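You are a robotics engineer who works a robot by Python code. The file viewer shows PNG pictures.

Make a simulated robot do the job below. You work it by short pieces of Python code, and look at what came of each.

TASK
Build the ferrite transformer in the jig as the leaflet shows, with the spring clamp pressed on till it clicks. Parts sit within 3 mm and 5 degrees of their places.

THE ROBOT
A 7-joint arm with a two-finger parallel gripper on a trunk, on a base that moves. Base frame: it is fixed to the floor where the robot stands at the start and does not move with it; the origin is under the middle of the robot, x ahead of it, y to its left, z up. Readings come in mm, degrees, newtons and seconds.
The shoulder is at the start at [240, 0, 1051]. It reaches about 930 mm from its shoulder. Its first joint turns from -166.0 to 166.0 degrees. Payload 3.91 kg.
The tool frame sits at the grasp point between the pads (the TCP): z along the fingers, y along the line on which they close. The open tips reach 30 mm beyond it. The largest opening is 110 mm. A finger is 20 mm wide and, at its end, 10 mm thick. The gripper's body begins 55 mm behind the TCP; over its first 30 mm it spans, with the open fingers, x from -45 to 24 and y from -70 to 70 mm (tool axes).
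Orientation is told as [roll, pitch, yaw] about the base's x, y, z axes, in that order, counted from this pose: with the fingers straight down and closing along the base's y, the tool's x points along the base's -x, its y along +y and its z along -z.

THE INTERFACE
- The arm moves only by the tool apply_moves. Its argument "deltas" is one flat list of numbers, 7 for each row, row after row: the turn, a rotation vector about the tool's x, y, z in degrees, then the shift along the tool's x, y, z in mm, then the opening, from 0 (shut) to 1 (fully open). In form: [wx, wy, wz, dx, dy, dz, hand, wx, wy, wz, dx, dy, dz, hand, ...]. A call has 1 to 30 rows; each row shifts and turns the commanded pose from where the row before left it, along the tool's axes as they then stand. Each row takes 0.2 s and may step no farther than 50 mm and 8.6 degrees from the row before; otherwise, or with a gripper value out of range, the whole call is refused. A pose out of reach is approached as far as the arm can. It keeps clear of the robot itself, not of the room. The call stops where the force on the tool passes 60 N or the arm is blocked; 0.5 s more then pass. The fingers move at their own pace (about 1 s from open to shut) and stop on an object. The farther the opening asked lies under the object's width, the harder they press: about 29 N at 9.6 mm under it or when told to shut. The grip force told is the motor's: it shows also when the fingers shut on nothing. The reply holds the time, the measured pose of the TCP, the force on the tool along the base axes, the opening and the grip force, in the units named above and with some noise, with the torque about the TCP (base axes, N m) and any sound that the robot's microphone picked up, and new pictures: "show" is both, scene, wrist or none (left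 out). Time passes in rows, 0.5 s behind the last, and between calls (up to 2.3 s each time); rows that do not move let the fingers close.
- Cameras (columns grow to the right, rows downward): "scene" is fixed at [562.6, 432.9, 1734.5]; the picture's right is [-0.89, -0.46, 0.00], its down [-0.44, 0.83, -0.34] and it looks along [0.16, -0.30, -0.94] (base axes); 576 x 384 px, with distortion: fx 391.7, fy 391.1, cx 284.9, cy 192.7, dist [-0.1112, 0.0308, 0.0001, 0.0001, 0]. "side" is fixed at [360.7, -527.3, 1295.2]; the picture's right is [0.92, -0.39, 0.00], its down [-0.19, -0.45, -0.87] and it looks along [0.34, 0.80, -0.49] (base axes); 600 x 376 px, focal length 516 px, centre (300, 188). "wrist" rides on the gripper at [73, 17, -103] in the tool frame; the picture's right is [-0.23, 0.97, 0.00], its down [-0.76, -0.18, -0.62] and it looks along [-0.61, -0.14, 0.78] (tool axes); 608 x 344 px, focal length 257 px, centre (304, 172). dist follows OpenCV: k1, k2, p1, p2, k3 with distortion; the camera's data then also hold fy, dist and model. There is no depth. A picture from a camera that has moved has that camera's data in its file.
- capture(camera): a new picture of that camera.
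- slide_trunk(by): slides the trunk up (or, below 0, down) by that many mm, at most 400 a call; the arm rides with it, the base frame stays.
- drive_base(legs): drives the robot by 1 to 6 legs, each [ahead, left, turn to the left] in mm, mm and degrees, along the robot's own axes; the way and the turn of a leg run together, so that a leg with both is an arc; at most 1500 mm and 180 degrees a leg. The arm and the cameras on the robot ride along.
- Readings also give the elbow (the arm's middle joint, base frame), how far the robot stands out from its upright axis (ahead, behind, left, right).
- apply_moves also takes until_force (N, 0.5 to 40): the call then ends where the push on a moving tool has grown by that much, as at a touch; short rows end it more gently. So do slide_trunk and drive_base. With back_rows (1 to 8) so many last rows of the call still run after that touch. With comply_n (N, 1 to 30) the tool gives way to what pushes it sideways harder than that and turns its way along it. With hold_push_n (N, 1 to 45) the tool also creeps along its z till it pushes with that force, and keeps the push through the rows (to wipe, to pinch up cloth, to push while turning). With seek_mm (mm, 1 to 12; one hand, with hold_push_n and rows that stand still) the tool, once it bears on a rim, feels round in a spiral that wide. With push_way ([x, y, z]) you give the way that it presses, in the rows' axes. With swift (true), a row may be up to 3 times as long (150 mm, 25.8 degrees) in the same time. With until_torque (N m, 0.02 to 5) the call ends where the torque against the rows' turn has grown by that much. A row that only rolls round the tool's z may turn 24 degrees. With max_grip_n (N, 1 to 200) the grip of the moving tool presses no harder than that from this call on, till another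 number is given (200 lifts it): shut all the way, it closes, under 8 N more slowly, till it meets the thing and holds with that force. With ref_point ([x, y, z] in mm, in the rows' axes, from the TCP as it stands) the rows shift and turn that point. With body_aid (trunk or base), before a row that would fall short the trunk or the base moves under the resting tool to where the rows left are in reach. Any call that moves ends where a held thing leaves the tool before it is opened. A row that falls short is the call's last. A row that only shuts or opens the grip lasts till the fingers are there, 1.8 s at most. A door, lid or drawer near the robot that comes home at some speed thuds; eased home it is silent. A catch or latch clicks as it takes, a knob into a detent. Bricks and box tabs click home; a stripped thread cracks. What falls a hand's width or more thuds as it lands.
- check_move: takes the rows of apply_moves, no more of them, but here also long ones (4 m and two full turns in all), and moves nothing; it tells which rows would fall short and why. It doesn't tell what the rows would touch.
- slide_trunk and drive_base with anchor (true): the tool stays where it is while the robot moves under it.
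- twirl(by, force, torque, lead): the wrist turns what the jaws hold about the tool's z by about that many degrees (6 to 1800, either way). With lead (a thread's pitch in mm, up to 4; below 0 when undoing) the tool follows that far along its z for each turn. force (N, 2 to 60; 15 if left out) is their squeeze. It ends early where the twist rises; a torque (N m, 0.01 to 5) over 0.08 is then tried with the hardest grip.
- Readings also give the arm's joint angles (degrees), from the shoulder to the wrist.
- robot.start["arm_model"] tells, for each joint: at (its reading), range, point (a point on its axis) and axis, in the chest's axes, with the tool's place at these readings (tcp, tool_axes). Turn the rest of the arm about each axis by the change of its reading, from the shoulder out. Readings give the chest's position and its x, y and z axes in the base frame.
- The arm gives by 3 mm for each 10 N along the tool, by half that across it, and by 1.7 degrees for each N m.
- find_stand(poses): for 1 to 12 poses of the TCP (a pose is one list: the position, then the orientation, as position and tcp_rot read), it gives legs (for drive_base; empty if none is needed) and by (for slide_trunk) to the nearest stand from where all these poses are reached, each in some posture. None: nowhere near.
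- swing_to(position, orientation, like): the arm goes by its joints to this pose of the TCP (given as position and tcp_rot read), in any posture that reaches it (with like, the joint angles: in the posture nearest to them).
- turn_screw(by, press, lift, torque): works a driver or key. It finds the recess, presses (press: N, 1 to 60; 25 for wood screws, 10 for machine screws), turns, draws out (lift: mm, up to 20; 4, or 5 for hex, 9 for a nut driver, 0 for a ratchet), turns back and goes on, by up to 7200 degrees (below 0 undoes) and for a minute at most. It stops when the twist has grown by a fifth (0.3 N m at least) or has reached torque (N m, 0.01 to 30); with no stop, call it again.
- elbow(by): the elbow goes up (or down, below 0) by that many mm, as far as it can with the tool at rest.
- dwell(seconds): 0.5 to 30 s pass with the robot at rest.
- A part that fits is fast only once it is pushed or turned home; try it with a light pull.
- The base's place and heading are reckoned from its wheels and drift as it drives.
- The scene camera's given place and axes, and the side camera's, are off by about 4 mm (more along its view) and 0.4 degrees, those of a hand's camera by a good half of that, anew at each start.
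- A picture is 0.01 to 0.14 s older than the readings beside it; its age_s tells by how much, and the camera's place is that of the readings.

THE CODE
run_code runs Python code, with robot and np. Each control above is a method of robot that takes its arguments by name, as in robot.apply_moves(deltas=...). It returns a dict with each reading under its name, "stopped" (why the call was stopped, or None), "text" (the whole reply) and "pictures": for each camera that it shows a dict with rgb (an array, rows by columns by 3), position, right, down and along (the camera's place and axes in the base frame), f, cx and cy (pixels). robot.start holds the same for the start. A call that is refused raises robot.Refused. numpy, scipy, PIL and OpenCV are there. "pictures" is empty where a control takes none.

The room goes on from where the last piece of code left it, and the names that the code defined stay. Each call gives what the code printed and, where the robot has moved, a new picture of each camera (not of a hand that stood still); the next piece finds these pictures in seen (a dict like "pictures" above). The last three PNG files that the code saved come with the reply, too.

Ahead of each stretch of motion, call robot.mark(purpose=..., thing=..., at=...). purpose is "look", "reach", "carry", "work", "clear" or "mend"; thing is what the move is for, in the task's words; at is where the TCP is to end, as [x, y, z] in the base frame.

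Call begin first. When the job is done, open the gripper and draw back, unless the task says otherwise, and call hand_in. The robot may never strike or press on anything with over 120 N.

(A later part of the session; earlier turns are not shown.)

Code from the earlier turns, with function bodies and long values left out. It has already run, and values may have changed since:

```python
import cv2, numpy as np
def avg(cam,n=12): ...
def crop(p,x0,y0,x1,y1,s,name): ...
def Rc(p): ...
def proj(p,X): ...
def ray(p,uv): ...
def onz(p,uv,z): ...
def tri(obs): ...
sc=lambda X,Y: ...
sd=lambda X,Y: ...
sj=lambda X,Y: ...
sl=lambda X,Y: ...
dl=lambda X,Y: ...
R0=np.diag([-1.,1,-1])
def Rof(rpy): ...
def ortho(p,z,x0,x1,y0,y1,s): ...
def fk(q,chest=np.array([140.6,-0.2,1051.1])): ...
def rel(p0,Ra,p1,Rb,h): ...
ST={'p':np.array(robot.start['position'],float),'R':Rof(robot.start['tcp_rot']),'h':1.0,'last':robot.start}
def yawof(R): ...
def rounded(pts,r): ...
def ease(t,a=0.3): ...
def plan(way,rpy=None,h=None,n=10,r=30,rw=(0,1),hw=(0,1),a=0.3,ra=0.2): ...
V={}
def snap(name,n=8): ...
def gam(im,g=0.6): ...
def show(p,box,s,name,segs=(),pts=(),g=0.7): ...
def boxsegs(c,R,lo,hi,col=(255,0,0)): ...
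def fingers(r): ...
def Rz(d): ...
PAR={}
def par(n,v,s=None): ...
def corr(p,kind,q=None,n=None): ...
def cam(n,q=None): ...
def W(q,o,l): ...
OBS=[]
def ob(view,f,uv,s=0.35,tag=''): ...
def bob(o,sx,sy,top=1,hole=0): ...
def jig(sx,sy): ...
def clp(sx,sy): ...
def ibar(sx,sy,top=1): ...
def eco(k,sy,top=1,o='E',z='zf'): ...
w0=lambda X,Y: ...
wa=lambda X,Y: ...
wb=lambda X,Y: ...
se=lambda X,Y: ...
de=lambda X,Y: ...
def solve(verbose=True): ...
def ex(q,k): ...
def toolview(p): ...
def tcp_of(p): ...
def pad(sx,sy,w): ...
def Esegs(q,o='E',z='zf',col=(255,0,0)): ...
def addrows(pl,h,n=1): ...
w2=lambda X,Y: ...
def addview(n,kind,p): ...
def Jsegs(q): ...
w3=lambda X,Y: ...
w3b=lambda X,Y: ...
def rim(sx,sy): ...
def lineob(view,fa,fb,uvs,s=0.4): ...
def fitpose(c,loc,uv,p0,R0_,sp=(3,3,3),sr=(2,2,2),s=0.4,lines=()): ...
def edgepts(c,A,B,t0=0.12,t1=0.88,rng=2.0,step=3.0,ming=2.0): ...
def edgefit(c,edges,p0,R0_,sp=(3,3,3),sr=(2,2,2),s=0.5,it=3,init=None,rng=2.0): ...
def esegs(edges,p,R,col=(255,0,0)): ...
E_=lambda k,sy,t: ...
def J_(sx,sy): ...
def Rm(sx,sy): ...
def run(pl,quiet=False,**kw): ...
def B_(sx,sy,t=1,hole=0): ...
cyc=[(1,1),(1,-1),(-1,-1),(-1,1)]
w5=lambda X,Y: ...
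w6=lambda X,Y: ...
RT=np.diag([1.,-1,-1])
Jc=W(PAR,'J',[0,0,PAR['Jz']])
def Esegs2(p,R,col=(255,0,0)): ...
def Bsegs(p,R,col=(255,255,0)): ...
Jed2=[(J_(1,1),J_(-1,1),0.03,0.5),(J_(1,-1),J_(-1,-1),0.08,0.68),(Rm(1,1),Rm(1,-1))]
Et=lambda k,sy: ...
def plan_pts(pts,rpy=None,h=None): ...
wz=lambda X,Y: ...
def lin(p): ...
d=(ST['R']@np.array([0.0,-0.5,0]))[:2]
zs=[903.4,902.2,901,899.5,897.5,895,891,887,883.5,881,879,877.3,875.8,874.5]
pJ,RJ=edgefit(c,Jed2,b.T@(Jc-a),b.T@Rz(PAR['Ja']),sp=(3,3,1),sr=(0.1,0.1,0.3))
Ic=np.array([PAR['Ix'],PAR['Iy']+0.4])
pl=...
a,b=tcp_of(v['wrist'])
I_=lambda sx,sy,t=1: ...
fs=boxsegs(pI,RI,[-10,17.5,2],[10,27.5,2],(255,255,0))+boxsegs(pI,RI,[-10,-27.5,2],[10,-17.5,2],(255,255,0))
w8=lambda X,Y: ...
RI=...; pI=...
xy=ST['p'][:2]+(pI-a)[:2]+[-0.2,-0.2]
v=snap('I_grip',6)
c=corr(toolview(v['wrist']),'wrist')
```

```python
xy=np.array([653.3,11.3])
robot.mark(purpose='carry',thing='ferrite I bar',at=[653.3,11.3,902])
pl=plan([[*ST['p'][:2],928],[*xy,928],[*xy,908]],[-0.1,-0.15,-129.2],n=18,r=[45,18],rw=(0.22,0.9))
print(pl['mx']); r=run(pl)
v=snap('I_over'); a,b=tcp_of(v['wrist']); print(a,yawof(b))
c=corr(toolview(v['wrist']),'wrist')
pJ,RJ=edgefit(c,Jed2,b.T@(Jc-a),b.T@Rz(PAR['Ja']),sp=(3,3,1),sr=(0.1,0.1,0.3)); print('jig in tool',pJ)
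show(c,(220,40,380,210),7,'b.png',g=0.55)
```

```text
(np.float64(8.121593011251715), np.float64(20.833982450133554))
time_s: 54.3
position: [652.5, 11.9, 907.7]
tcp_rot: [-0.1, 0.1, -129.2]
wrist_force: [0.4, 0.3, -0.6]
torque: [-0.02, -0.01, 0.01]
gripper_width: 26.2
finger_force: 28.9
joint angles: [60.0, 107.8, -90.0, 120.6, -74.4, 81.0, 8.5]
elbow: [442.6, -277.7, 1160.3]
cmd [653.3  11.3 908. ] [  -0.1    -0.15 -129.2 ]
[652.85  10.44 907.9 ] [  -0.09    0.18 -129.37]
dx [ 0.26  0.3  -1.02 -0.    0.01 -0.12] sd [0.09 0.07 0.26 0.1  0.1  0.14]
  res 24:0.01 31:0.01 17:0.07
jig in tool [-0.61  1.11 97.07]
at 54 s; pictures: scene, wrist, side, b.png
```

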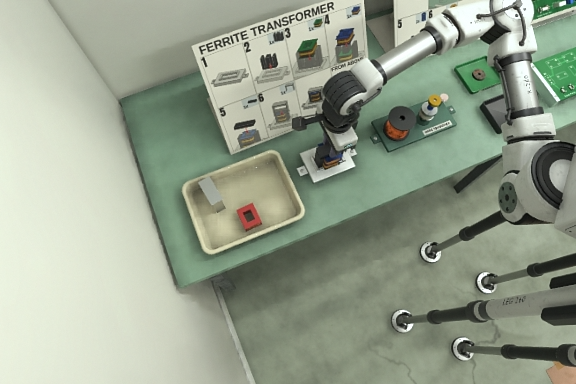

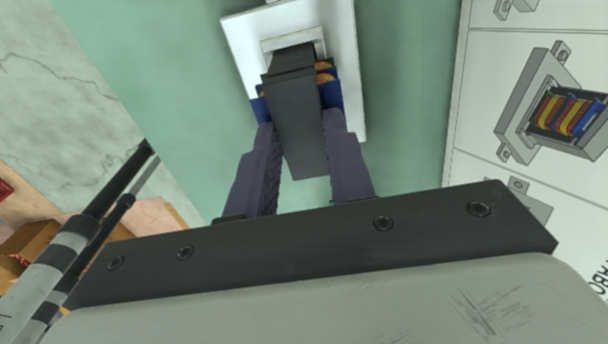

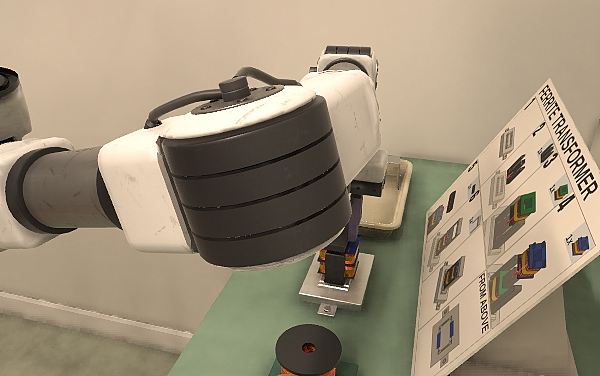

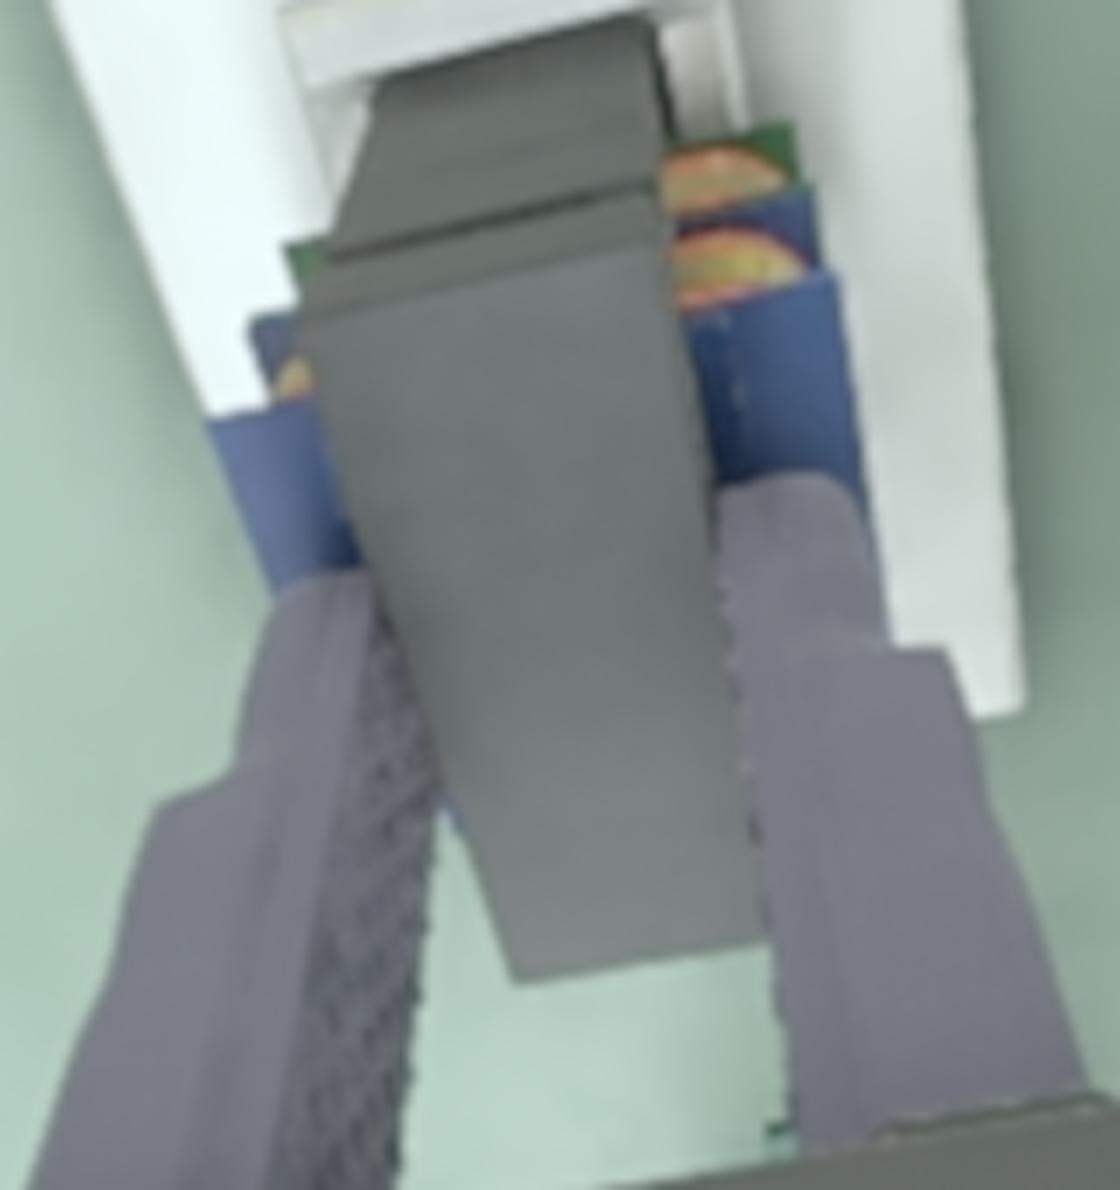

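```python
# E top relative to blue flange, from the release picture
Bt=lambda sx,sy:[sx*PAR['BW']/2,sy*PAR['BL']/2,0]
pb1,Rb1=fitpose(c,[Bt(1,1),Bt(1,-1),Bt(-1,-1),Bt(-1,1)],[wz(136,578),wz(886,413),wz(957,911),wz(327,1026)],np.array([0.8,0.2,10.5]),RT,sr=(0.2,0.2,1))
pe1,Re1=fitpose(c,[Et(3,1),Et(2,1),Et(2,-1),Et(-3,1),Et(-3,-1)],[wz(275,402),wz(324,523),wz(690,445),wz(514,1084),wz(815,1031)],np.array([0.8,0.6,10.5]),RT,sr=(0.2,0.2,1))
print(pb1,pe1); EinB=Rb1.T@(pe1-pb1)
pb2,Rb2=fitpose(c,[Bt(1,1),Bt(1,-1)],[wz(203,420),wz(838,272)],np.array([0.6,0.2,pb1[2]+28.8]),RT,sp=(3,3,0.6),sr=(0.15,0.15,1),lines=[(Bt(1,1),Bt(-1,1),[wz(268,580)]),(Bt(1,-1),Bt(-1,-1),[wz(865,490)])])
pi2,Ri2=fitpose(c,[I_(-1,1),I_(1,1),I_(1,-1),I_(1,1,0),I_(1,-1,0)],[wz(514,987),wz(294,322),wz(659,236),wz(310,275),wz(655,192)],np.array([0.4,0,32.5]),RT,sr=(0.2,0.4,1),lines=[(I_(-1,1),I_(-1,-1),[wz(760,943)])])
print('blue',pb2,'E top',pb2+Rb2@EinB,'I bottom',pi2)
```

```text
dx [-1.17  0.19 -1.84  0.    0.04  0.19] sd [0.24 0.12 0.39 0.19 0.19 0.2 ] maxres 0.24498514649832762
dx [-1.28  0.18 -1.99  0.01  0.05  0.04] sd [0.25 0.12 0.46 0.2  0.19 0.19] maxres 0.5343169040775564
[-0.37  0.01 12.34] [-0.48  0.42 12.49]
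dx [-1.43  0.41 -0.57 -0.01  0.    0.1 ] sd [0.22 0.14 0.44 0.15 0.15 0.31] maxres 0.5636442511287137
dx [ 0.57 -0.56  0.81 -0.01 -0.24 -0.3 ] sd [0.23 0.15 0.5  0.2  0.33 0.21] maxres 0.7479380713551222
blue [-0.83 -0.21 41.71] E top [-0.94  0.2  41.86] I bottom [ 0.97  0.56 31.69]
at 54 s; pictures: none, as the robot has not moved
```

```python
d=(ST['R']@np.array([-0.6,-0.25,0]))[:2]; xy=ST['p'][:2]+d
robot.mark(purpose='carry',thing='ferrite I bar',at=[float(xy[0]),float(xy[1]),901])
zs=[907,905.3,903.6,902,900.5,899,897.5,896]
r=run(plan_pts([[*xy,z] for z in zs]),until_force=4)
v=snap('I_down'); a,b=tcp_of(v['wrist']); print(a,yawof(b))
c=corr(toolview(v['wrist']),'wrist')
pJ,RJ=edgefit(c,Jed2,b.T@(Jc-a),b.T@Rz(PAR['Ja']),sp=(3,3,1),sr=(0.1,0.1,0.3)); print('jig in tool',pJ)
show(c,(220,40,380,210),7,'a.png',g=0.55)
show(c,(245,40,345,115),12,'b.png',g=0.55)
show(v['side'],(305,210,385,300),12,'c.png',g=0.6)
```

```text
time_s: 56.1
position: [653.0, 10.6, 903.0]
tcp_rot: [-0.1, 0.0, -129.1]
wrist_force: [-0.2, 0.1, 0.6]
torque: [-0.01, -0.01, 0.0]
gripper_width: 26.2
finger_force: 28.9
joint angles: [59.9, 107.5, -90.7, 120.7, -75.1, 80.6, 8.6]
elbow: [443.9, -279.0, 1156.7]
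stopped in row 6: the force on the tool changed by as much as was asked; the commanded pose now lies on the row's line, as far along as the tool got
cmd [652.73  10.99 903.  ] [  -0.1    -0.15 -129.2 ]
[651.39   9.59 903.69] [  -0.11    0.03 -129.21]
dx [-0.    0.92  0.44  0.    0.    0.01] sd [3.   0.07 0.23 0.1  0.1  0.13]
  res 24:0.01 32:-0.00 -
jig in tool [ 0.96  1.11 91.4 ]
at 56 s; pictures: scene, wrist, side, a.png, b.png, c.png
```

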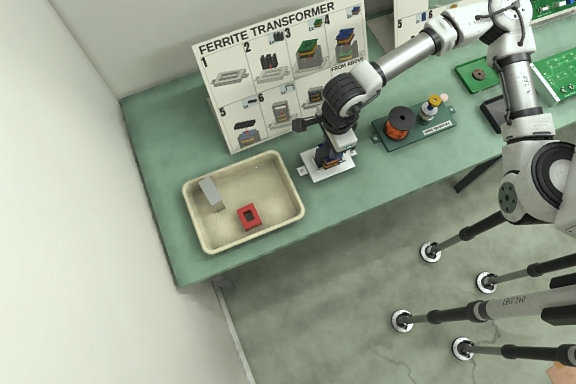

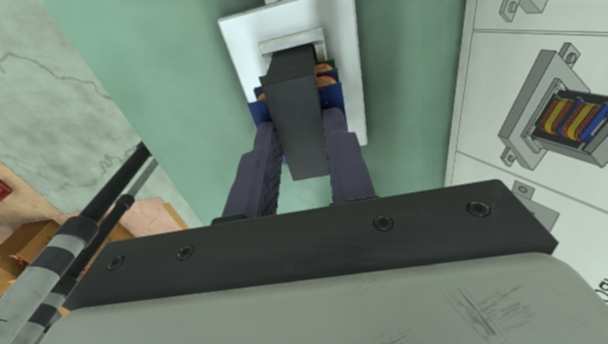

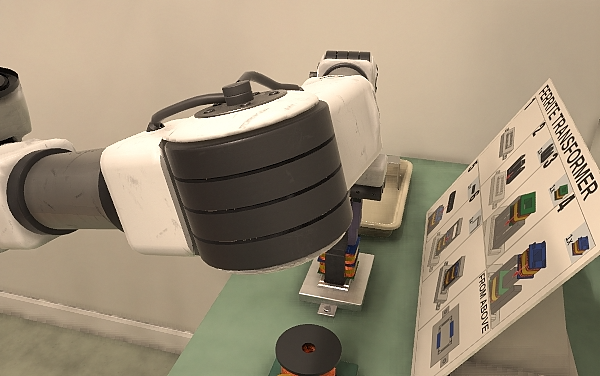

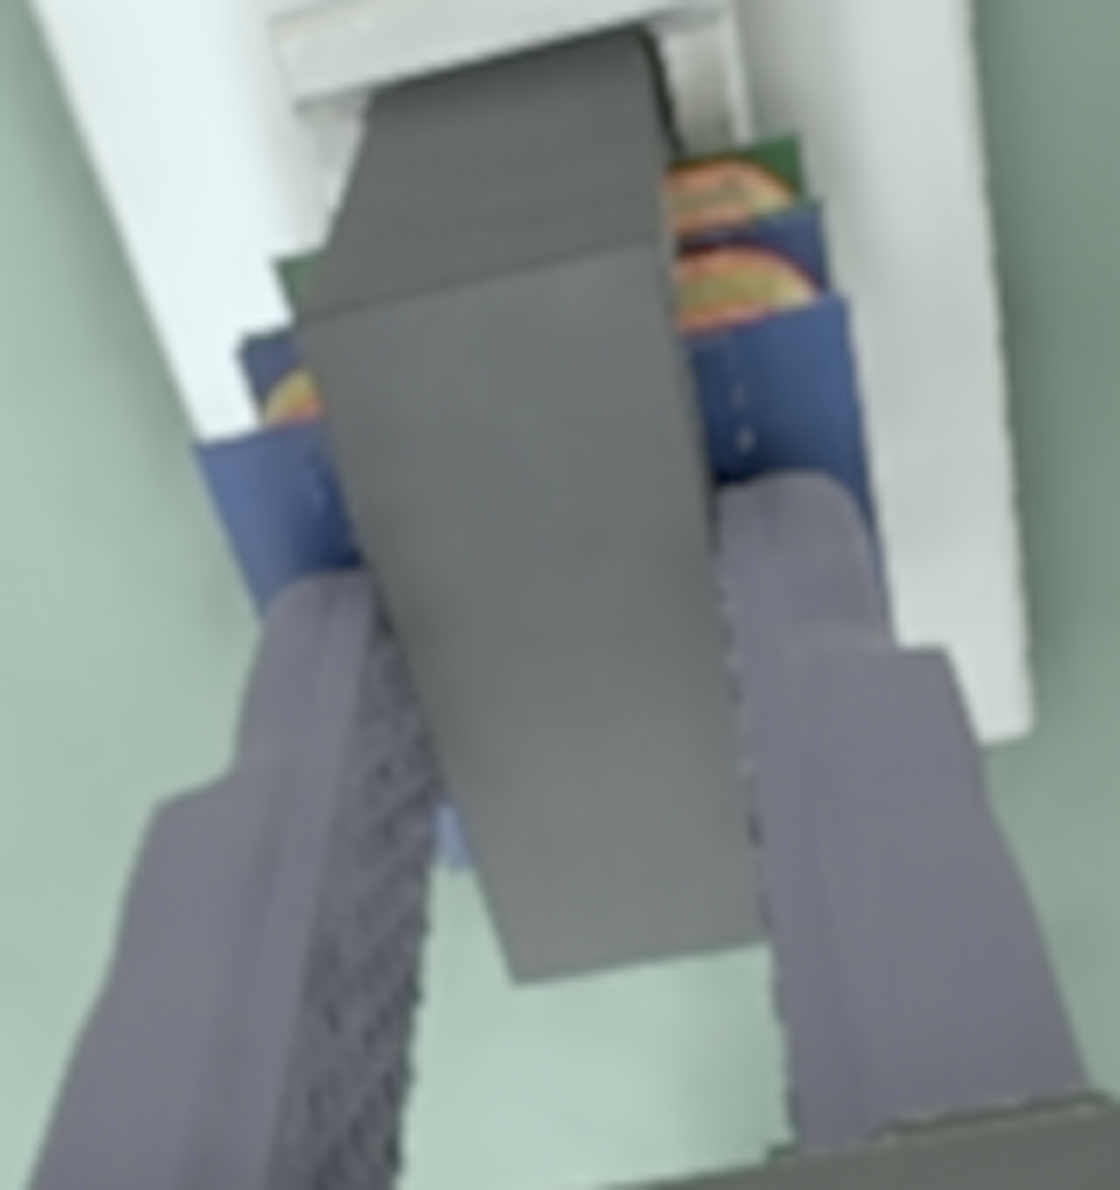

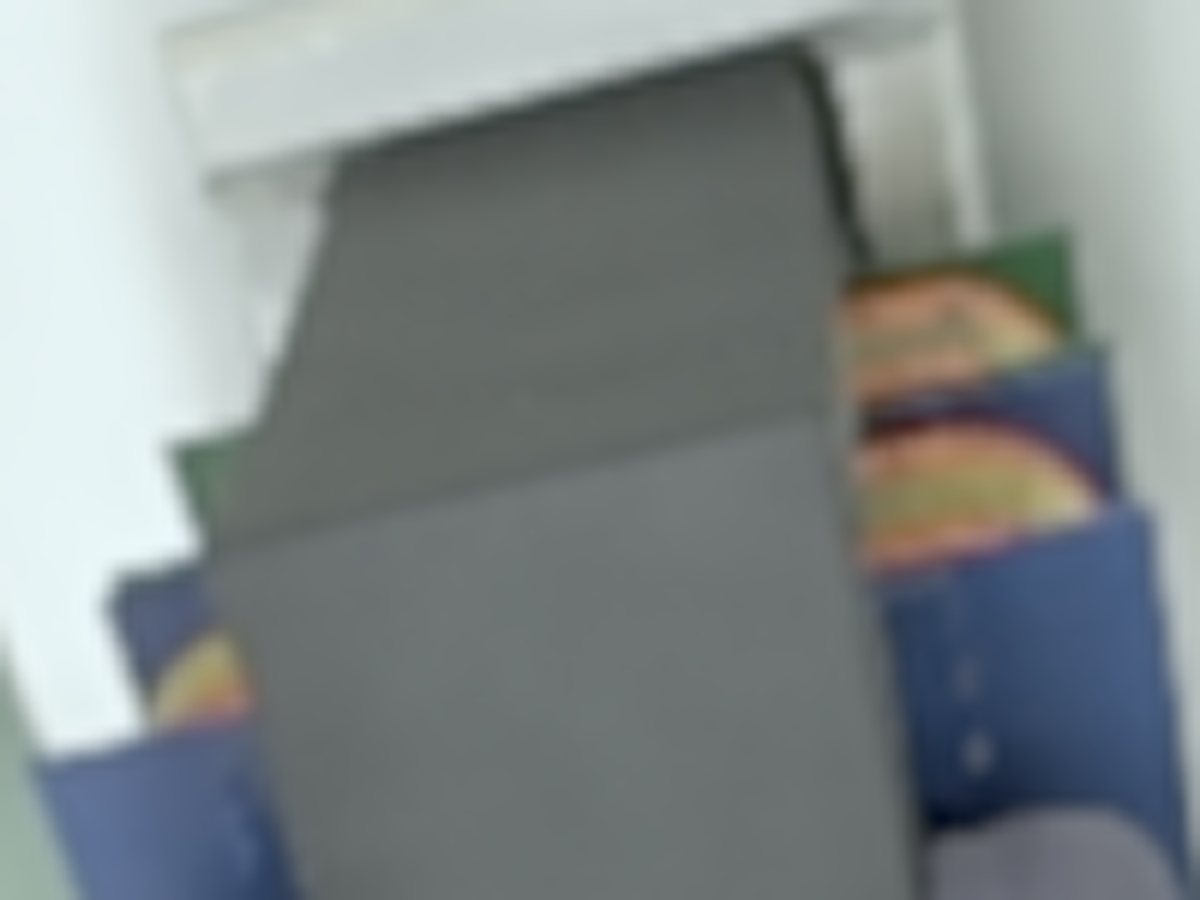

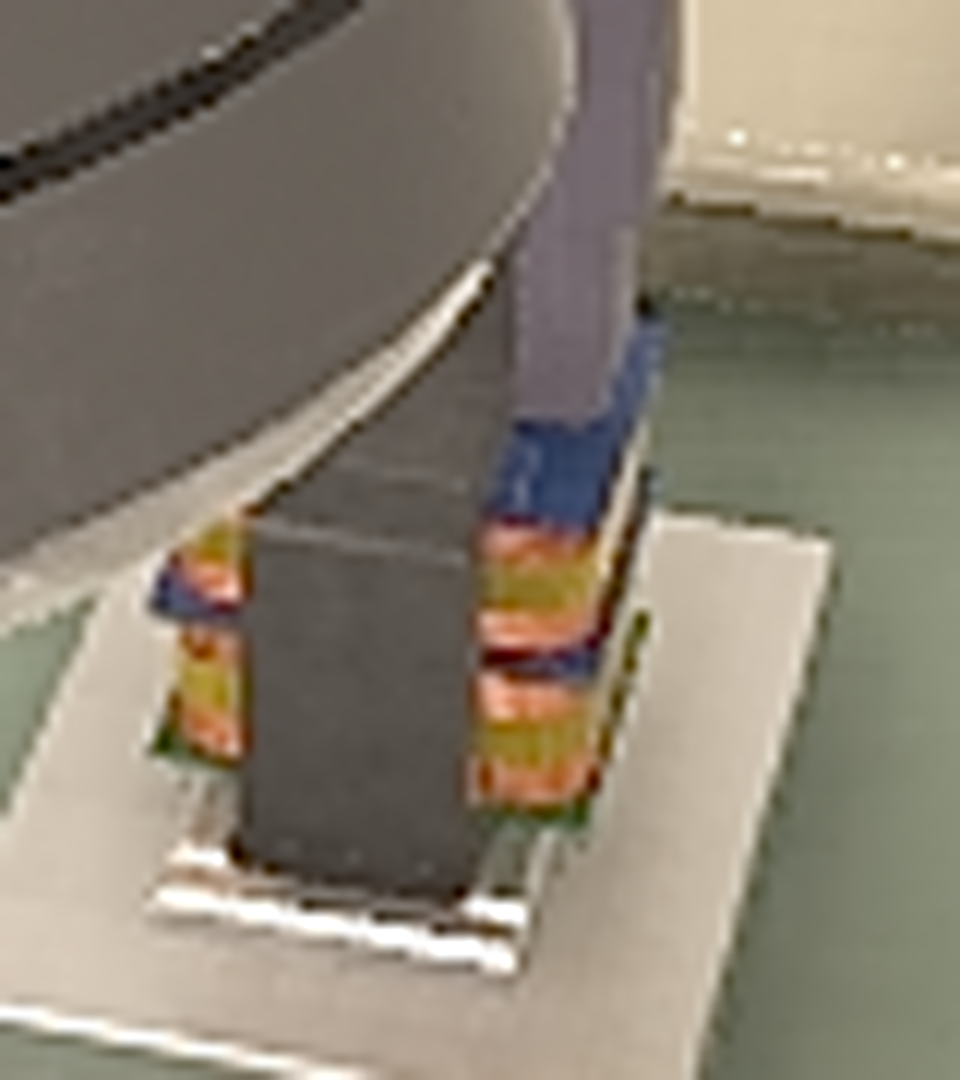

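```python
pb3,Rb3=fitpose(c,[Bt(1,1),Bt(1,-1)],[wz(190,446),wz(848,294)],np.array([0,0.2,pb1[2]+23.5]),RT,sp=(3,3,0.5),sr=(0.15,0.15,1),lines=[(Bt(1,1),Bt(-1,1),[wz(256,605)]),(Bt(1,-1),Bt(-1,-1),[wz(880,550)])])
print('blue',pb3,'E top',pb3+Rb3@EinB)
for H_ in (8,9,10):
    for z in (32,33,34,35):
        II=lambda sx,sy,t=1:[sx*PAR['EL']/2,sy*PAR['ED']/2,t*H_]
        p_,R_=fitpose(c,[II(-1,1),II(1,1),II(1,-1),II(1,1,0),II(1,-1,0)],[wz(514,987),wz(294,322),wz(659,236),wz(310,275),wz(655,192)],np.array([0.4,0,z]),RT,sp=(3,3,0.01),sr=(0.2,0.4,1),lines=[(II(-1,1),II(-1,-1),[wz(760,943)])])
g=V['I_down']['side']['rgb'].mean(2); print(g[244:262,330:343].round().astype(int))
g=V['I_hover']['side']['rgb'].mean(2); print(g[244:262,330:343].round().astype(int))
# contrast-stretched wrist view
im=V['I_down']['wrist']['rgb']; m=im[60:70,280:300].mean()
crop(np.clip((im-m)*10+128,0,255),245,40,345,115,12,'a.png')
im=V['I_over']['wrist']['rgb']; m=im[60:70,280:300].mean()
crop(np.clip((im-m)*10+128,0,255),245,40,345,115,12,'b.png')
```

```text
dx [-0.61  0.33 -0.1   0.   -0.01  0.07] sd [0.21 0.14 0.39 0.15 0.15 0.3 ] maxres 0.4052900160511393
blue [-0.61 -0.13 35.94] E top [-0.72  0.28 36.09]
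dx [ 0.45 -0.52  0.   -0.   -0.15 -0.31] sd [0.1  0.13 0.01 0.2  0.29 0.21] maxres 0.8036940459712412
dx [ 0.02 -0.36  0.    0.01  0.17 -0.31] sd [0.1  0.13 0.01 0.2  0.29 0.21] maxres 1.010483424468319
dx [-0.4  -0.21  0.    0.03  0.48 -0.32] sd [0.1  0.13 0.01 0.2  0.29 0.21] maxres 1.216311823465361
dx [-0.83 -0.05  0.    0.04  0.79 -0.33] sd [0.1  0.13 0.01 0.2  0.29 0.21] maxres 1.4211791316548386
dx [ 0.77 -0.63 -0.   -0.   -0.51 -0.28] sd [0.1  0.13 0.01 0.19 0.28 0.21] maxres 0.5076355191140474
dx [ 0.34 -0.47  0.    0.01 -0.19 -0.29] sd [0.1  0.13 0.01 0.19 0.29 0.21] maxres 0.4539779645581916
dx [-0.09 -0.32  0.    0.03  0.13 -0.3 ] sd [0.1  0.13 0.01 0.2  0.29 0.21] maxres 0.6696513691217945
dx [-0.52 -0.16  0.    0.04  0.43 -0.3 ] sd [0.1  0.13 0.01 0.2  0.29 0.21] maxres 0.8840732950279744
dx [ 1.09 -0.74 -0.   -0.   -0.84 -0.26] sd [0.1  0.13 0.01 0.19 0.28 0.21] maxres 0.9363688703314758
dx [ 0.66 -0.58 -0.    0.01 -0.52 -0.26] sd [0.1  0.13 0.01 0.19 0.28 0.21] maxres 0.5754217292292516
dx [ 0.22 -0.43 -0.    0.03 -0.2  -0.27] sd [0.1  0.13 0.01 0.19 0.29 0.21] maxres 0.2843481204010203
dx [-0.21 -0.27  0.    0.04  0.11 -0.28] sd [0.11 0.13 0.01 0.19 0.29 0.21] maxres 0.39697962358275163
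[[109 134 117 117 173  84  25  40  44  45  46  46  48]
 [133 109 133 149  22  32  42  43  42  45  46  47  49]
 [120 150 119  25  42  48  47  46  46  47  47  49  43]
 [154 122  31  40  48  45  44  47  48  50  48  47  43]
 [101  24  37  56  57  53  48  47  45  46  45  46  45]
 [ 19  36  41  42  43  47  51  57  55  57  56  52  48]
 [ 36  40  42  41  39  42  40  38  36  36  40  46  51]
 [ 42  42  43  39  37  39  41  44  42  41  41  42  38]
 [ 39  38  41  41  42  40  42  42  41  41  41  41  42]
 [ 45  31  36  41  41  43  42  41  39  40  40  37  40]
 [ 78  73  68  60  52  44  44  35  39  39  40  41  37]
 [ 36  45  46  58  63  61  65  61  57  51  52  41  42]
 [ 40  41  41  38  36  37  38  46  42  48  48  52  58]
 [ 41  45  42  40  38  39  38  41  42  40  39  39  37]
 [ 40  42  45  41  39  37  40  42  42  42  42  41  40]
 [ 40  39  43  41  38  37  39  41  42  45  42  41  41]
 [ 41  42  45  45  41  41  40  42  41  41  42  42  41]
 [ 41  41  42  43  40  39  40  40  40  41  41  42  43]]
[[48 48 48 47 50 52 52 52 53 50 50 47 47]
 [72 47 49 55 36 40 39 41 35 44 48 44 52]
 [74 76 77 78 79 72 74 47 52 39 19 15 14]
 [73 75 75 75 74 76 75 77 78 79 81 70 72]
 [73 76 76 76 76 76 76 73 74 74 73 73 72]
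 [74 78 74 76 76 76 78 76 76 76 74 73 70]
 [63 70 86 74 81 78 76 77 76 75 75 74 72]
 [58 56 51 51 50 57 63 43 78 67 76 74 72]
 [57 55 54 53 57 59 57 56 56 55 55 59 61]
 [59 53 51 51 52 51 51 54 56 59 58 55 52]
 [83 77 77 72 69 58 57 50 51 55 56 52 51]
 [36 48 45 60 62 62 71 74 68 61 55 48 50]
 [43 41 41 37 36 36 35 42 41 48 50 50 55]
 [43 46 43 41 40 37 37 40 39 39 39 39 38]
 [41 44 44 41 39 37 39 41 42 42 42 41 40]
 [40 41 42 41 38 36 36 41 42 43 42 41 41]
 [41 42 46 45 41 40 40 41 41 41 42 41 42]
 [43 43 43 43 41 39 40 41 40 41 41 42 43]]
at 56 s; pictures: a.png, b.png
```

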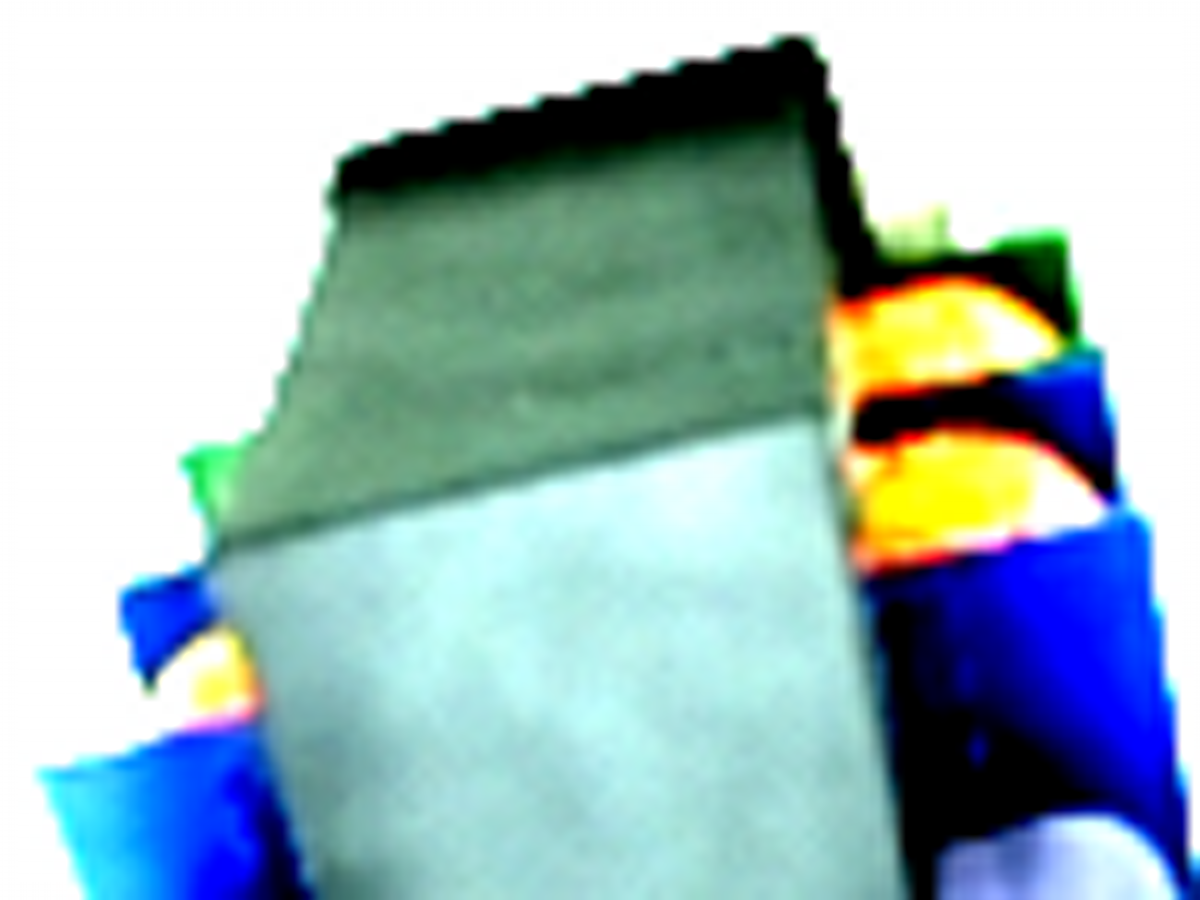

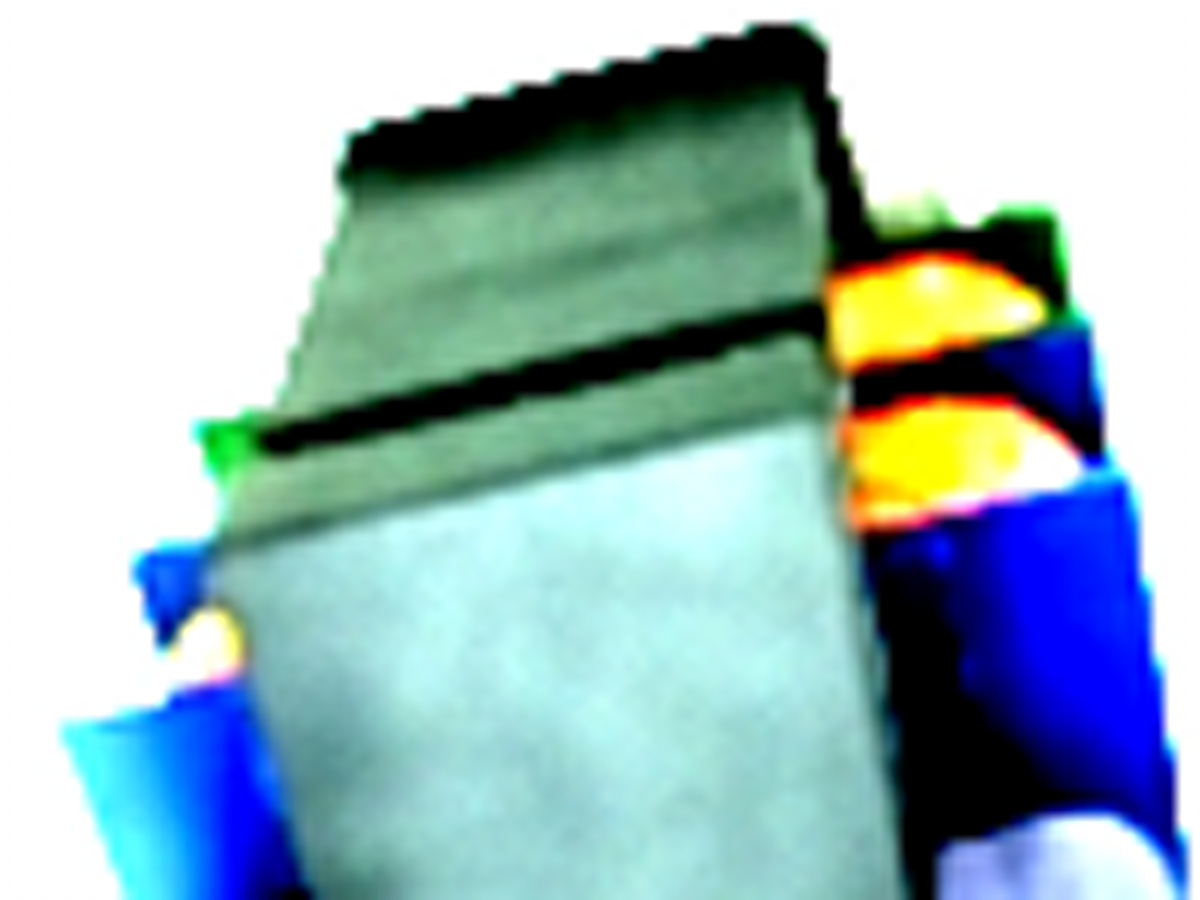

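```python
tgt=ST['p']+ST['R']@np.array([-0.7,0,0])
robot.mark(purpose='carry',thing='ferrite I bar',at=[float(x) for x in tgt])
r=run(addrows(plan_pts([tgt]),0.0,1),quiet=True)
robot.mark(purpose='clear',thing='ferrite I bar',at=[float(x) for x in tgt])
r=run(plan_pts([ST['p']],h=45/110),quiet=True)
v=snap('I_rel',6); a,b=tcp_of(v['wrist'])
c=corr(toolview(v['wrist']),'wrist')
show(c,(220,40,380,210),7,'a.png',g=0.55)
Cc=np.array([PAR['Cx'],PAR['Cy']+0.4])
robot.mark(purpose='reach',thing='spring clamp',at=[float(Cc[0]),float(Cc[1]),883])
pl=plan([[*ST['p'][:2],940],[*Cc,935],[*Cc,908]],[-0.2,-0.3,PAR['Ca']-180],n=18,r=[22,25],rw=(0.2,0.92))
print(pl['mx']); ck=robot.check_move(deltas=[float(x) for x in pl['rows'].ravel()])['text']; print(ck)
assert 'every row' in ck
r=run(pl)
v=snap('C_hover'); a,b=tcp_of(v['wrist']); print(a,yawof(b))
addview('W9','wrist',v['wrist']); c=cam('W9')
C_=lambda sx,sy:[sx*PAR['CL']/2,sy*PAR['CW']/2,0]
Ced=[(C_(*cyc[i]),C_(*cyc[(i+1)%4])) for i in range(4)]
pC=W(PAR,'C',[0,0,PAR['zf']+PAR['CH']]); RC=Rz(PAR['Ca'])
show(c,(200,10,400,210),5.5,'b.png',esegs(Ced,pC,RC))
show(corr(v['side'],'side'),(295,215,380,320),10,'c.png',g=0.6)
```

```text
(np.float64(7.830538958688479), np.float64(28.028321592376546))
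every row is in reach
time_s: 61.5
position: [860.7, 234.5, 909.7]
tcp_rot: [-0.4, -0.5, 149.8]
wrist_force: [0.2, 0.5, -0.6]
torque: [-0.04, 0.0, 0.03]
gripper_width: 45.2
finger_force: 0.0
joint angles: [7.2, 103.2, -103.2, 57.0, -71.2, 86.1, 77.9]
elbow: [595.2, -12.1, 1126.0]
cmd [860.69 235.46 908.  ] [ -0.2   -0.3  149.61]
[859.69 234.44 908.81] [ -0.34  -0.4  149.6 ]
at 61 s; pictures: scene, wrist, side, a.png, b.png, c.png
```

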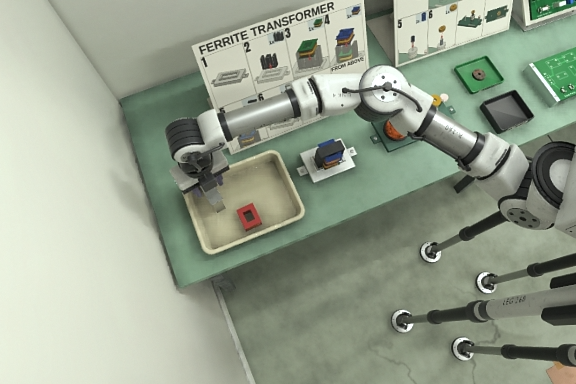

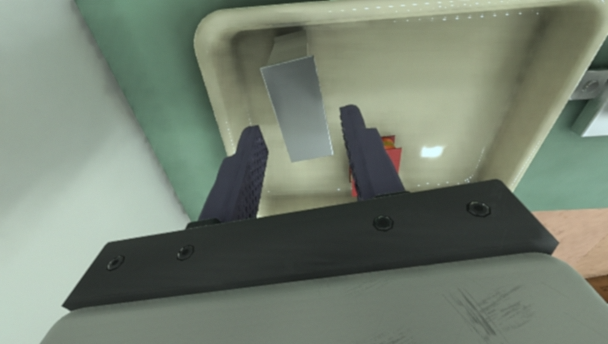

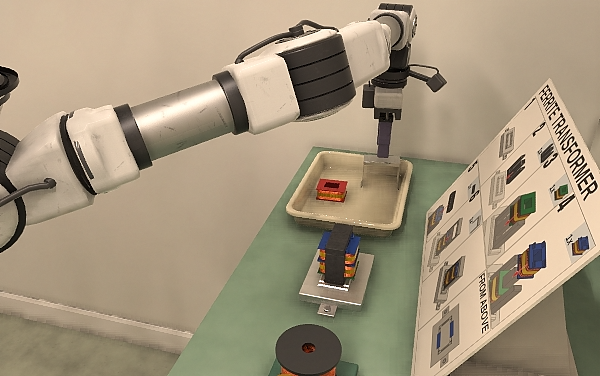

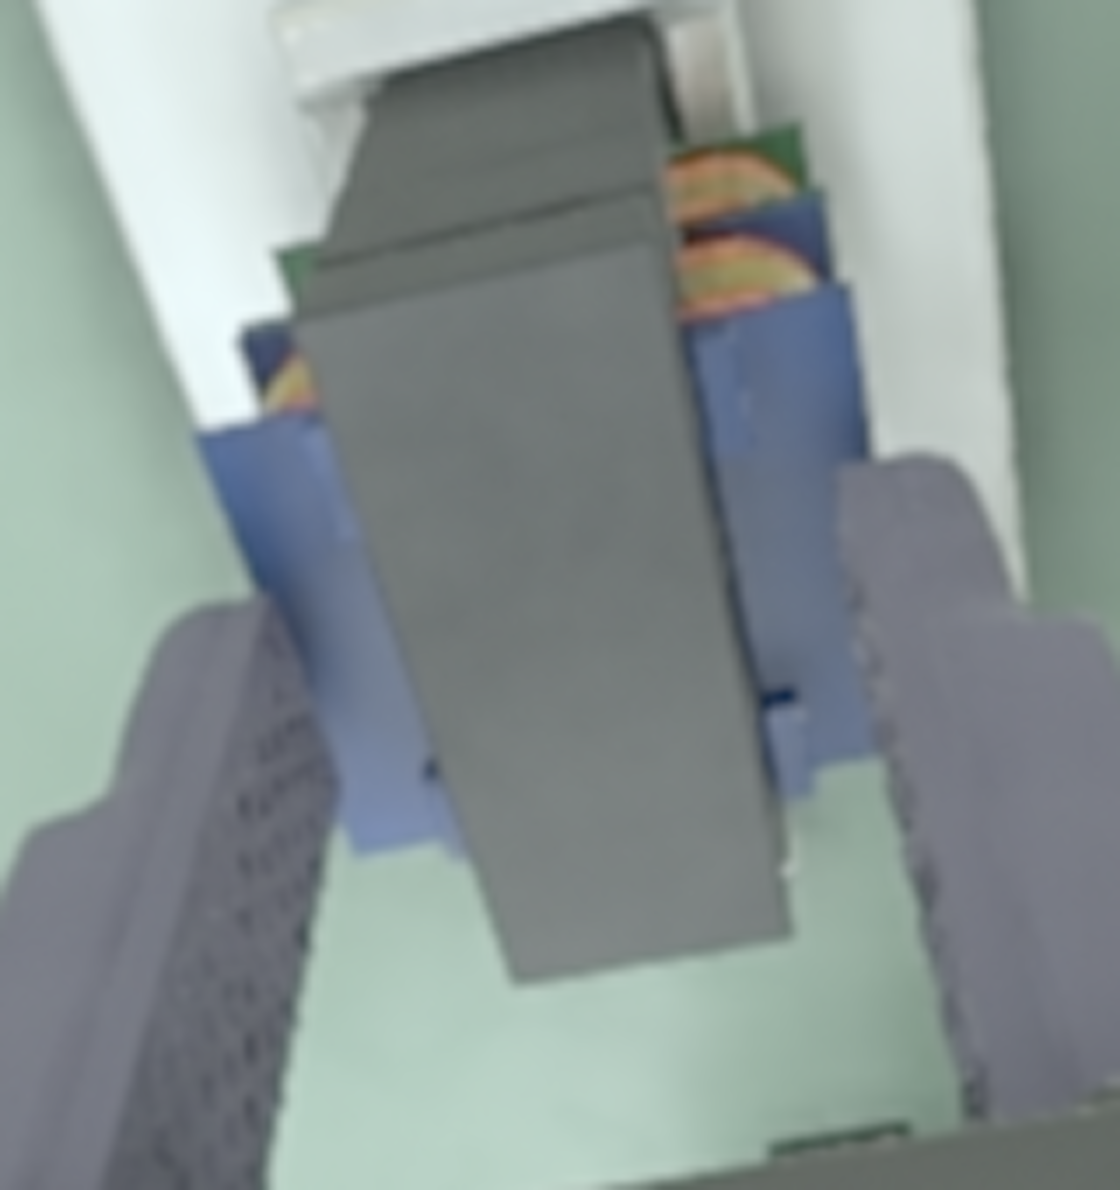

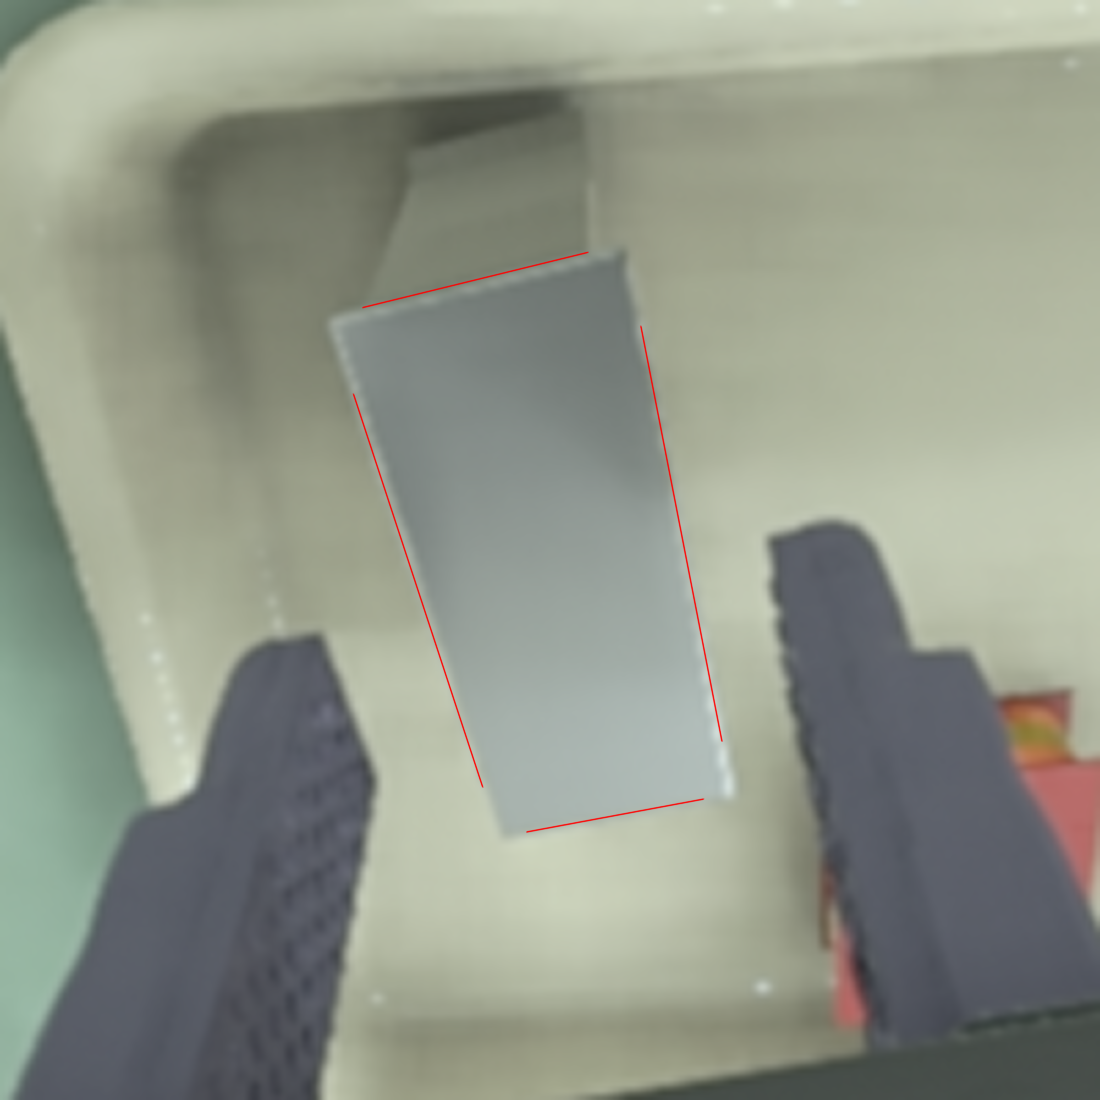

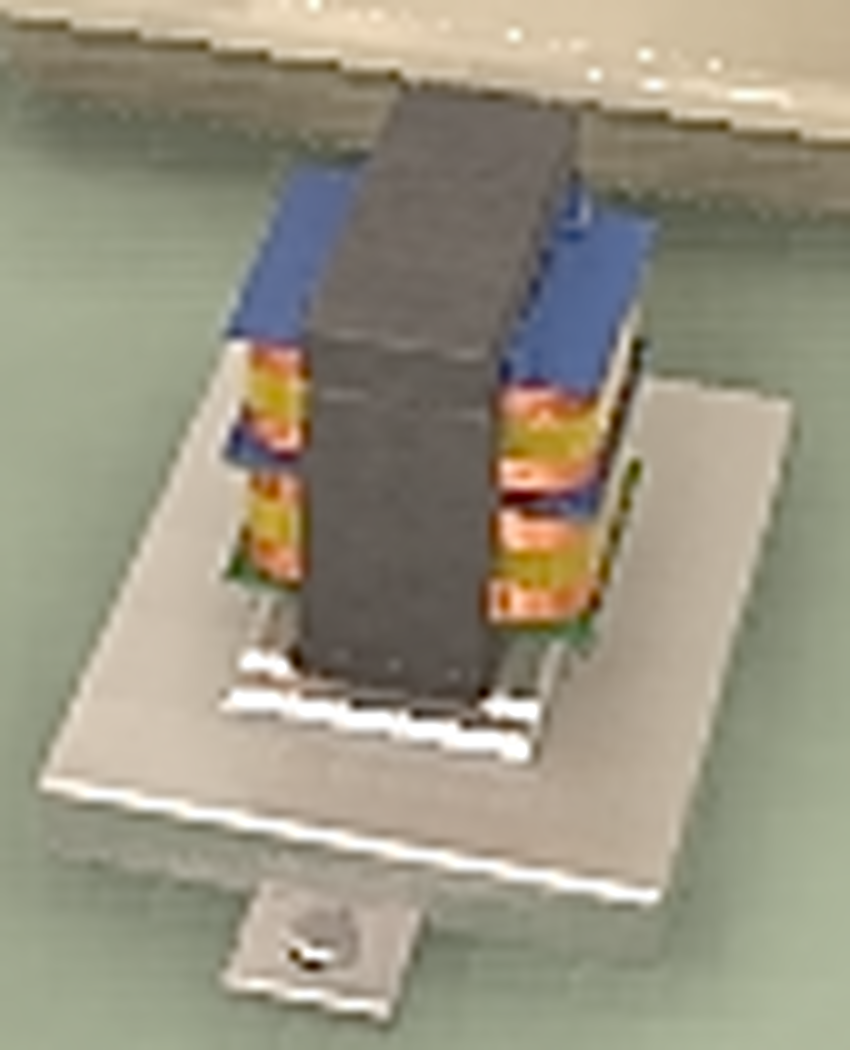

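```python
w9=lambda X,Y:(200+X/5.5,10+Y/5.5); w8c=lambda X,Y:(480+X/7,70+Y/7)
for (sx,sy),uv in {(1,1):(328,319),(1,-1):(626,246),(-1,-1):(735,795),(-1,1):(503,838)}.items(): ob('W9',clp(sx,sy),w9(*uv),0.35,'c')
ob('W9',bob('Rd',1,-1,0) ,w9(0,0),0.4,'x'); OBS.pop()
ob('W9',bob('Rd',-1,-1,0),w9(1073,688),0.4,'rb')
par('SK',8,3); par('LW',26,3); par('FX',37,3); par('LX',34,2); par('FZ',4,3)
ob('W8',clp(-1,-1),w8c(596,598),0.5,'c3'); ob('W8',clp(1,-1),w8c(602,1097),0.5,'c2')
sk=lambda sx,sy:(lambda q:W(q,'C',[sx*q['CL']/2,sy*q['CW']/2,q['zf']+q['CH']-q['SK']]))
ft=lambda sx,sy:(lambda q:W(q,'C',[sx*q['FX'],sy*q['LW']/2,q['zf']+0.7]))
bd=lambda sx,sy:(lambda q:W(q,'C',[sx*q['LX'],sy*q['LW']/2,q['zf']+q['FZ']]))
ob('W8',sk(-1,-1),w8c(518,553),0.5,'sk'); ob('W8',sk(1,-1),w8c(540,1032),0.5,'sk')
ob('W8',ft(-1,-1),w8c(166,222),0.5,'ft'); ob('W8',ft(-1,1),w8c(438,90),0.5,'ft'); ob('W8',bd(-1,-1),w8c(207,266),0.5,'bd'); ob('W8',bd(-1,1),w8c(480,130),0.5,'bd')
ob('W9',ft(1,1),w9(410,152),0.5,'ft'); ob('W9',ft(1,-1),w9(582,106),0.5,'ft')
for f,uv in [(bob('Rd',-1,1,0),(957,88)),(bob('Rd',-1,-1,0),(1062,462)),(bob('Rd',-1,-1,1),(1111,533)),(bob('Rd',-1,1,1,1),(1140,198)),(bob('Rd',-1,-1,1,1),(1184,410))]: ob('W8',f,w8(*uv),0.4,'r')
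for f,uv in [(clp(-1,-1),(166,316)),(clp(1,-1),(926,52)),(bob('B',1,1),(251,315)),(bob('B',1,-1),(692,210)),(bob('B',-1,-1),(737,527)),(bob('B',-1,1),(358,604)),(bob('Rd',1,-1,0),(126,319))]: ob('W7',f,w5(*uv),0.4,'w7')
solve()
c=cam('W9'); pC=W(PAR,'C',[0,0,PAR['zf']+PAR['CH']])
ct=corr(toolview(v['wrist']),'wrist')
pCt,RCt=fitpose(ct,[C_(1,1),C_(1,-1),C_(-1,-1),C_(-1,1)],[w9(328,319),w9(626,246),w9(735,795),w9(503,838)],b.T@(pC-a),b.T@Rz(PAR['Ca']),sr=(0.15,0.15,1)); print(pCt,b@pCt,pC)
```

```text
scene_t0=3.40±3.31 scene_r0=0.06±0.19 scene_t1=2.74±3.26 scene_r1=-0.08±0.19 scene_t2=-2.61±2.05 scene_r2=0.08±0.12 side_t0=0.66±2.12 side_r0=-0.16±0.15 side_t1=1.00±2.48 side_r1=0.01±0.13 side_t2=-3.00±2.89 side_r2=-0.17±0.16 wrist_t0=0.91±0.24 wrist_r0=-0.30±0.09 wrist_t1=0.38±0.46 wrist_r1=-0.11±0.08 wrist_t2=-0.16±0.66 wrist_r2=-0.14±0.06 Ex=795.09±0.34 Ey=295.54±0.30 Ea=20.33±0.21 Gx=768.53±0.29 Gy=140.18±0.28 Ga=28.72±0.15 Bx=821.53±0.27 By=196.37±0.25 Ba=54.41±0.18 Rdx=756.63±0.29 Rdy=239.09±0.25 Rda=53.57±0.20 Cx=860.78±0.29 Cy=235.32±0.25 Ca=-30.16±0.12 Ix=699.45±0.41 Iy=178.23±0.40 Ia=-49.75±0.54 Jx=653.48±0.39 Jy=9.25±0.41 Ja=50.74±0.13 zf=801.43±0.81 EL=63.96±0.31 ED=26.37±0.14 EH=54.16±0.39 Eb=9.46±0.15 BW=43.33±0.15 BL=53.65±0.14 BH=21.62±0.19 hw=20.25±0.16 hl=27.27±0.13 CL=68.77±0.21 CW=31.23±0.16 CH=59.07±0.28 IH=8.03±0.40 JL=117.80±0.52 JW=89.31±0.39 Jz=811.83±0.93 Ec=18.93±0.26 pw=9.63±0.09 pz=30.14±0.64 pdy=0.77±0.16 RL=82.37±0.48 RW=44.69±0.33 Fx=654.00±0.49 Fy=9.96±0.42 Fa=50.80±0.22 Fz=814.51±0.99 SK=7.48±0.32 LW=23.39±0.28 FX=37.57±0.25 LX=34.92±0.48 FZ=5.57±0.51
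S0 jig_a [ 0.33 -0.88]
D0 g4 [-1.05 -0.11]
W0 g4 [1.08 0.15]
T pad [0.13 0.78]
W2 rh [-0.43 -0.99]
S0 rim [-0.1   1.37]
W6 rim [ 0.81 -3.2 ]
W8 sk [-0.02 -1.15]
cost 142.86512296806617 196
dx [-0.15 -0.46  0.07 -0.01 -0.02  0.03] sd [0.25 0.14 0.57 0.15 0.15 0.19] maxres 0.22883663336727977
[ 0.69 -0.56 48.25] [  0.74   0.55 -48.25] [860.78 235.32 860.5 ]
at 61 s; pictures: none, as the robot has not moved
```

```python
xy=ST['p'][:2]+[0.5,0.3]
robot.mark(purpose='reach',thing='spring clamp',at=[float(xy[0]),float(xy[1]),882.3])
r=run(addrows(plan([[*xy,898],[*xy,882.3]],[0.05,0.05,PAR['Ca']-180],h=39/110,n=5,r=6,rw=(0,0.6),hw=(0,0.2)),0.0))
v=snap('C_grip',6)
c=corr(toolview(v['wrist']),'wrist')
def Csegs(p,R,col=(255,255,0)):
    q=PAR; out=boxsegs(p,R,C_(-1,-1),C_(1,1),col)
    out+=boxsegs(p,R,[-q['FX'],-q['LW']/2,-q['CH']+0.7],[q['FX'],q['LW']/2,-q['CH']+0.7],col); return out
show(c,(200,10,400,210),5.5,'a.png',Csegs(np.array([0,0,22.7]),RT))
```

```text
time_s: 63.4
position: [861.7, 236.5, 883.1]
tcp_rot: [-0.1, 0.0, 149.9]
wrist_force: [-0.3, 0.0, -0.5]
torque: [0.0, -0.01, -0.01]
gripper_width: 30.8
finger_force: 28.6
joint angles: [7.0, 101.4, -104.4, 57.4, -72.5, 84.2, 78.3]
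elbow: [595.5, -12.1, 1112.0]
cmd [861.19 235.76 882.3 ] [  0.05   0.05 149.84]
at 63 s; pictures: scene, wrist, side, a.png
```

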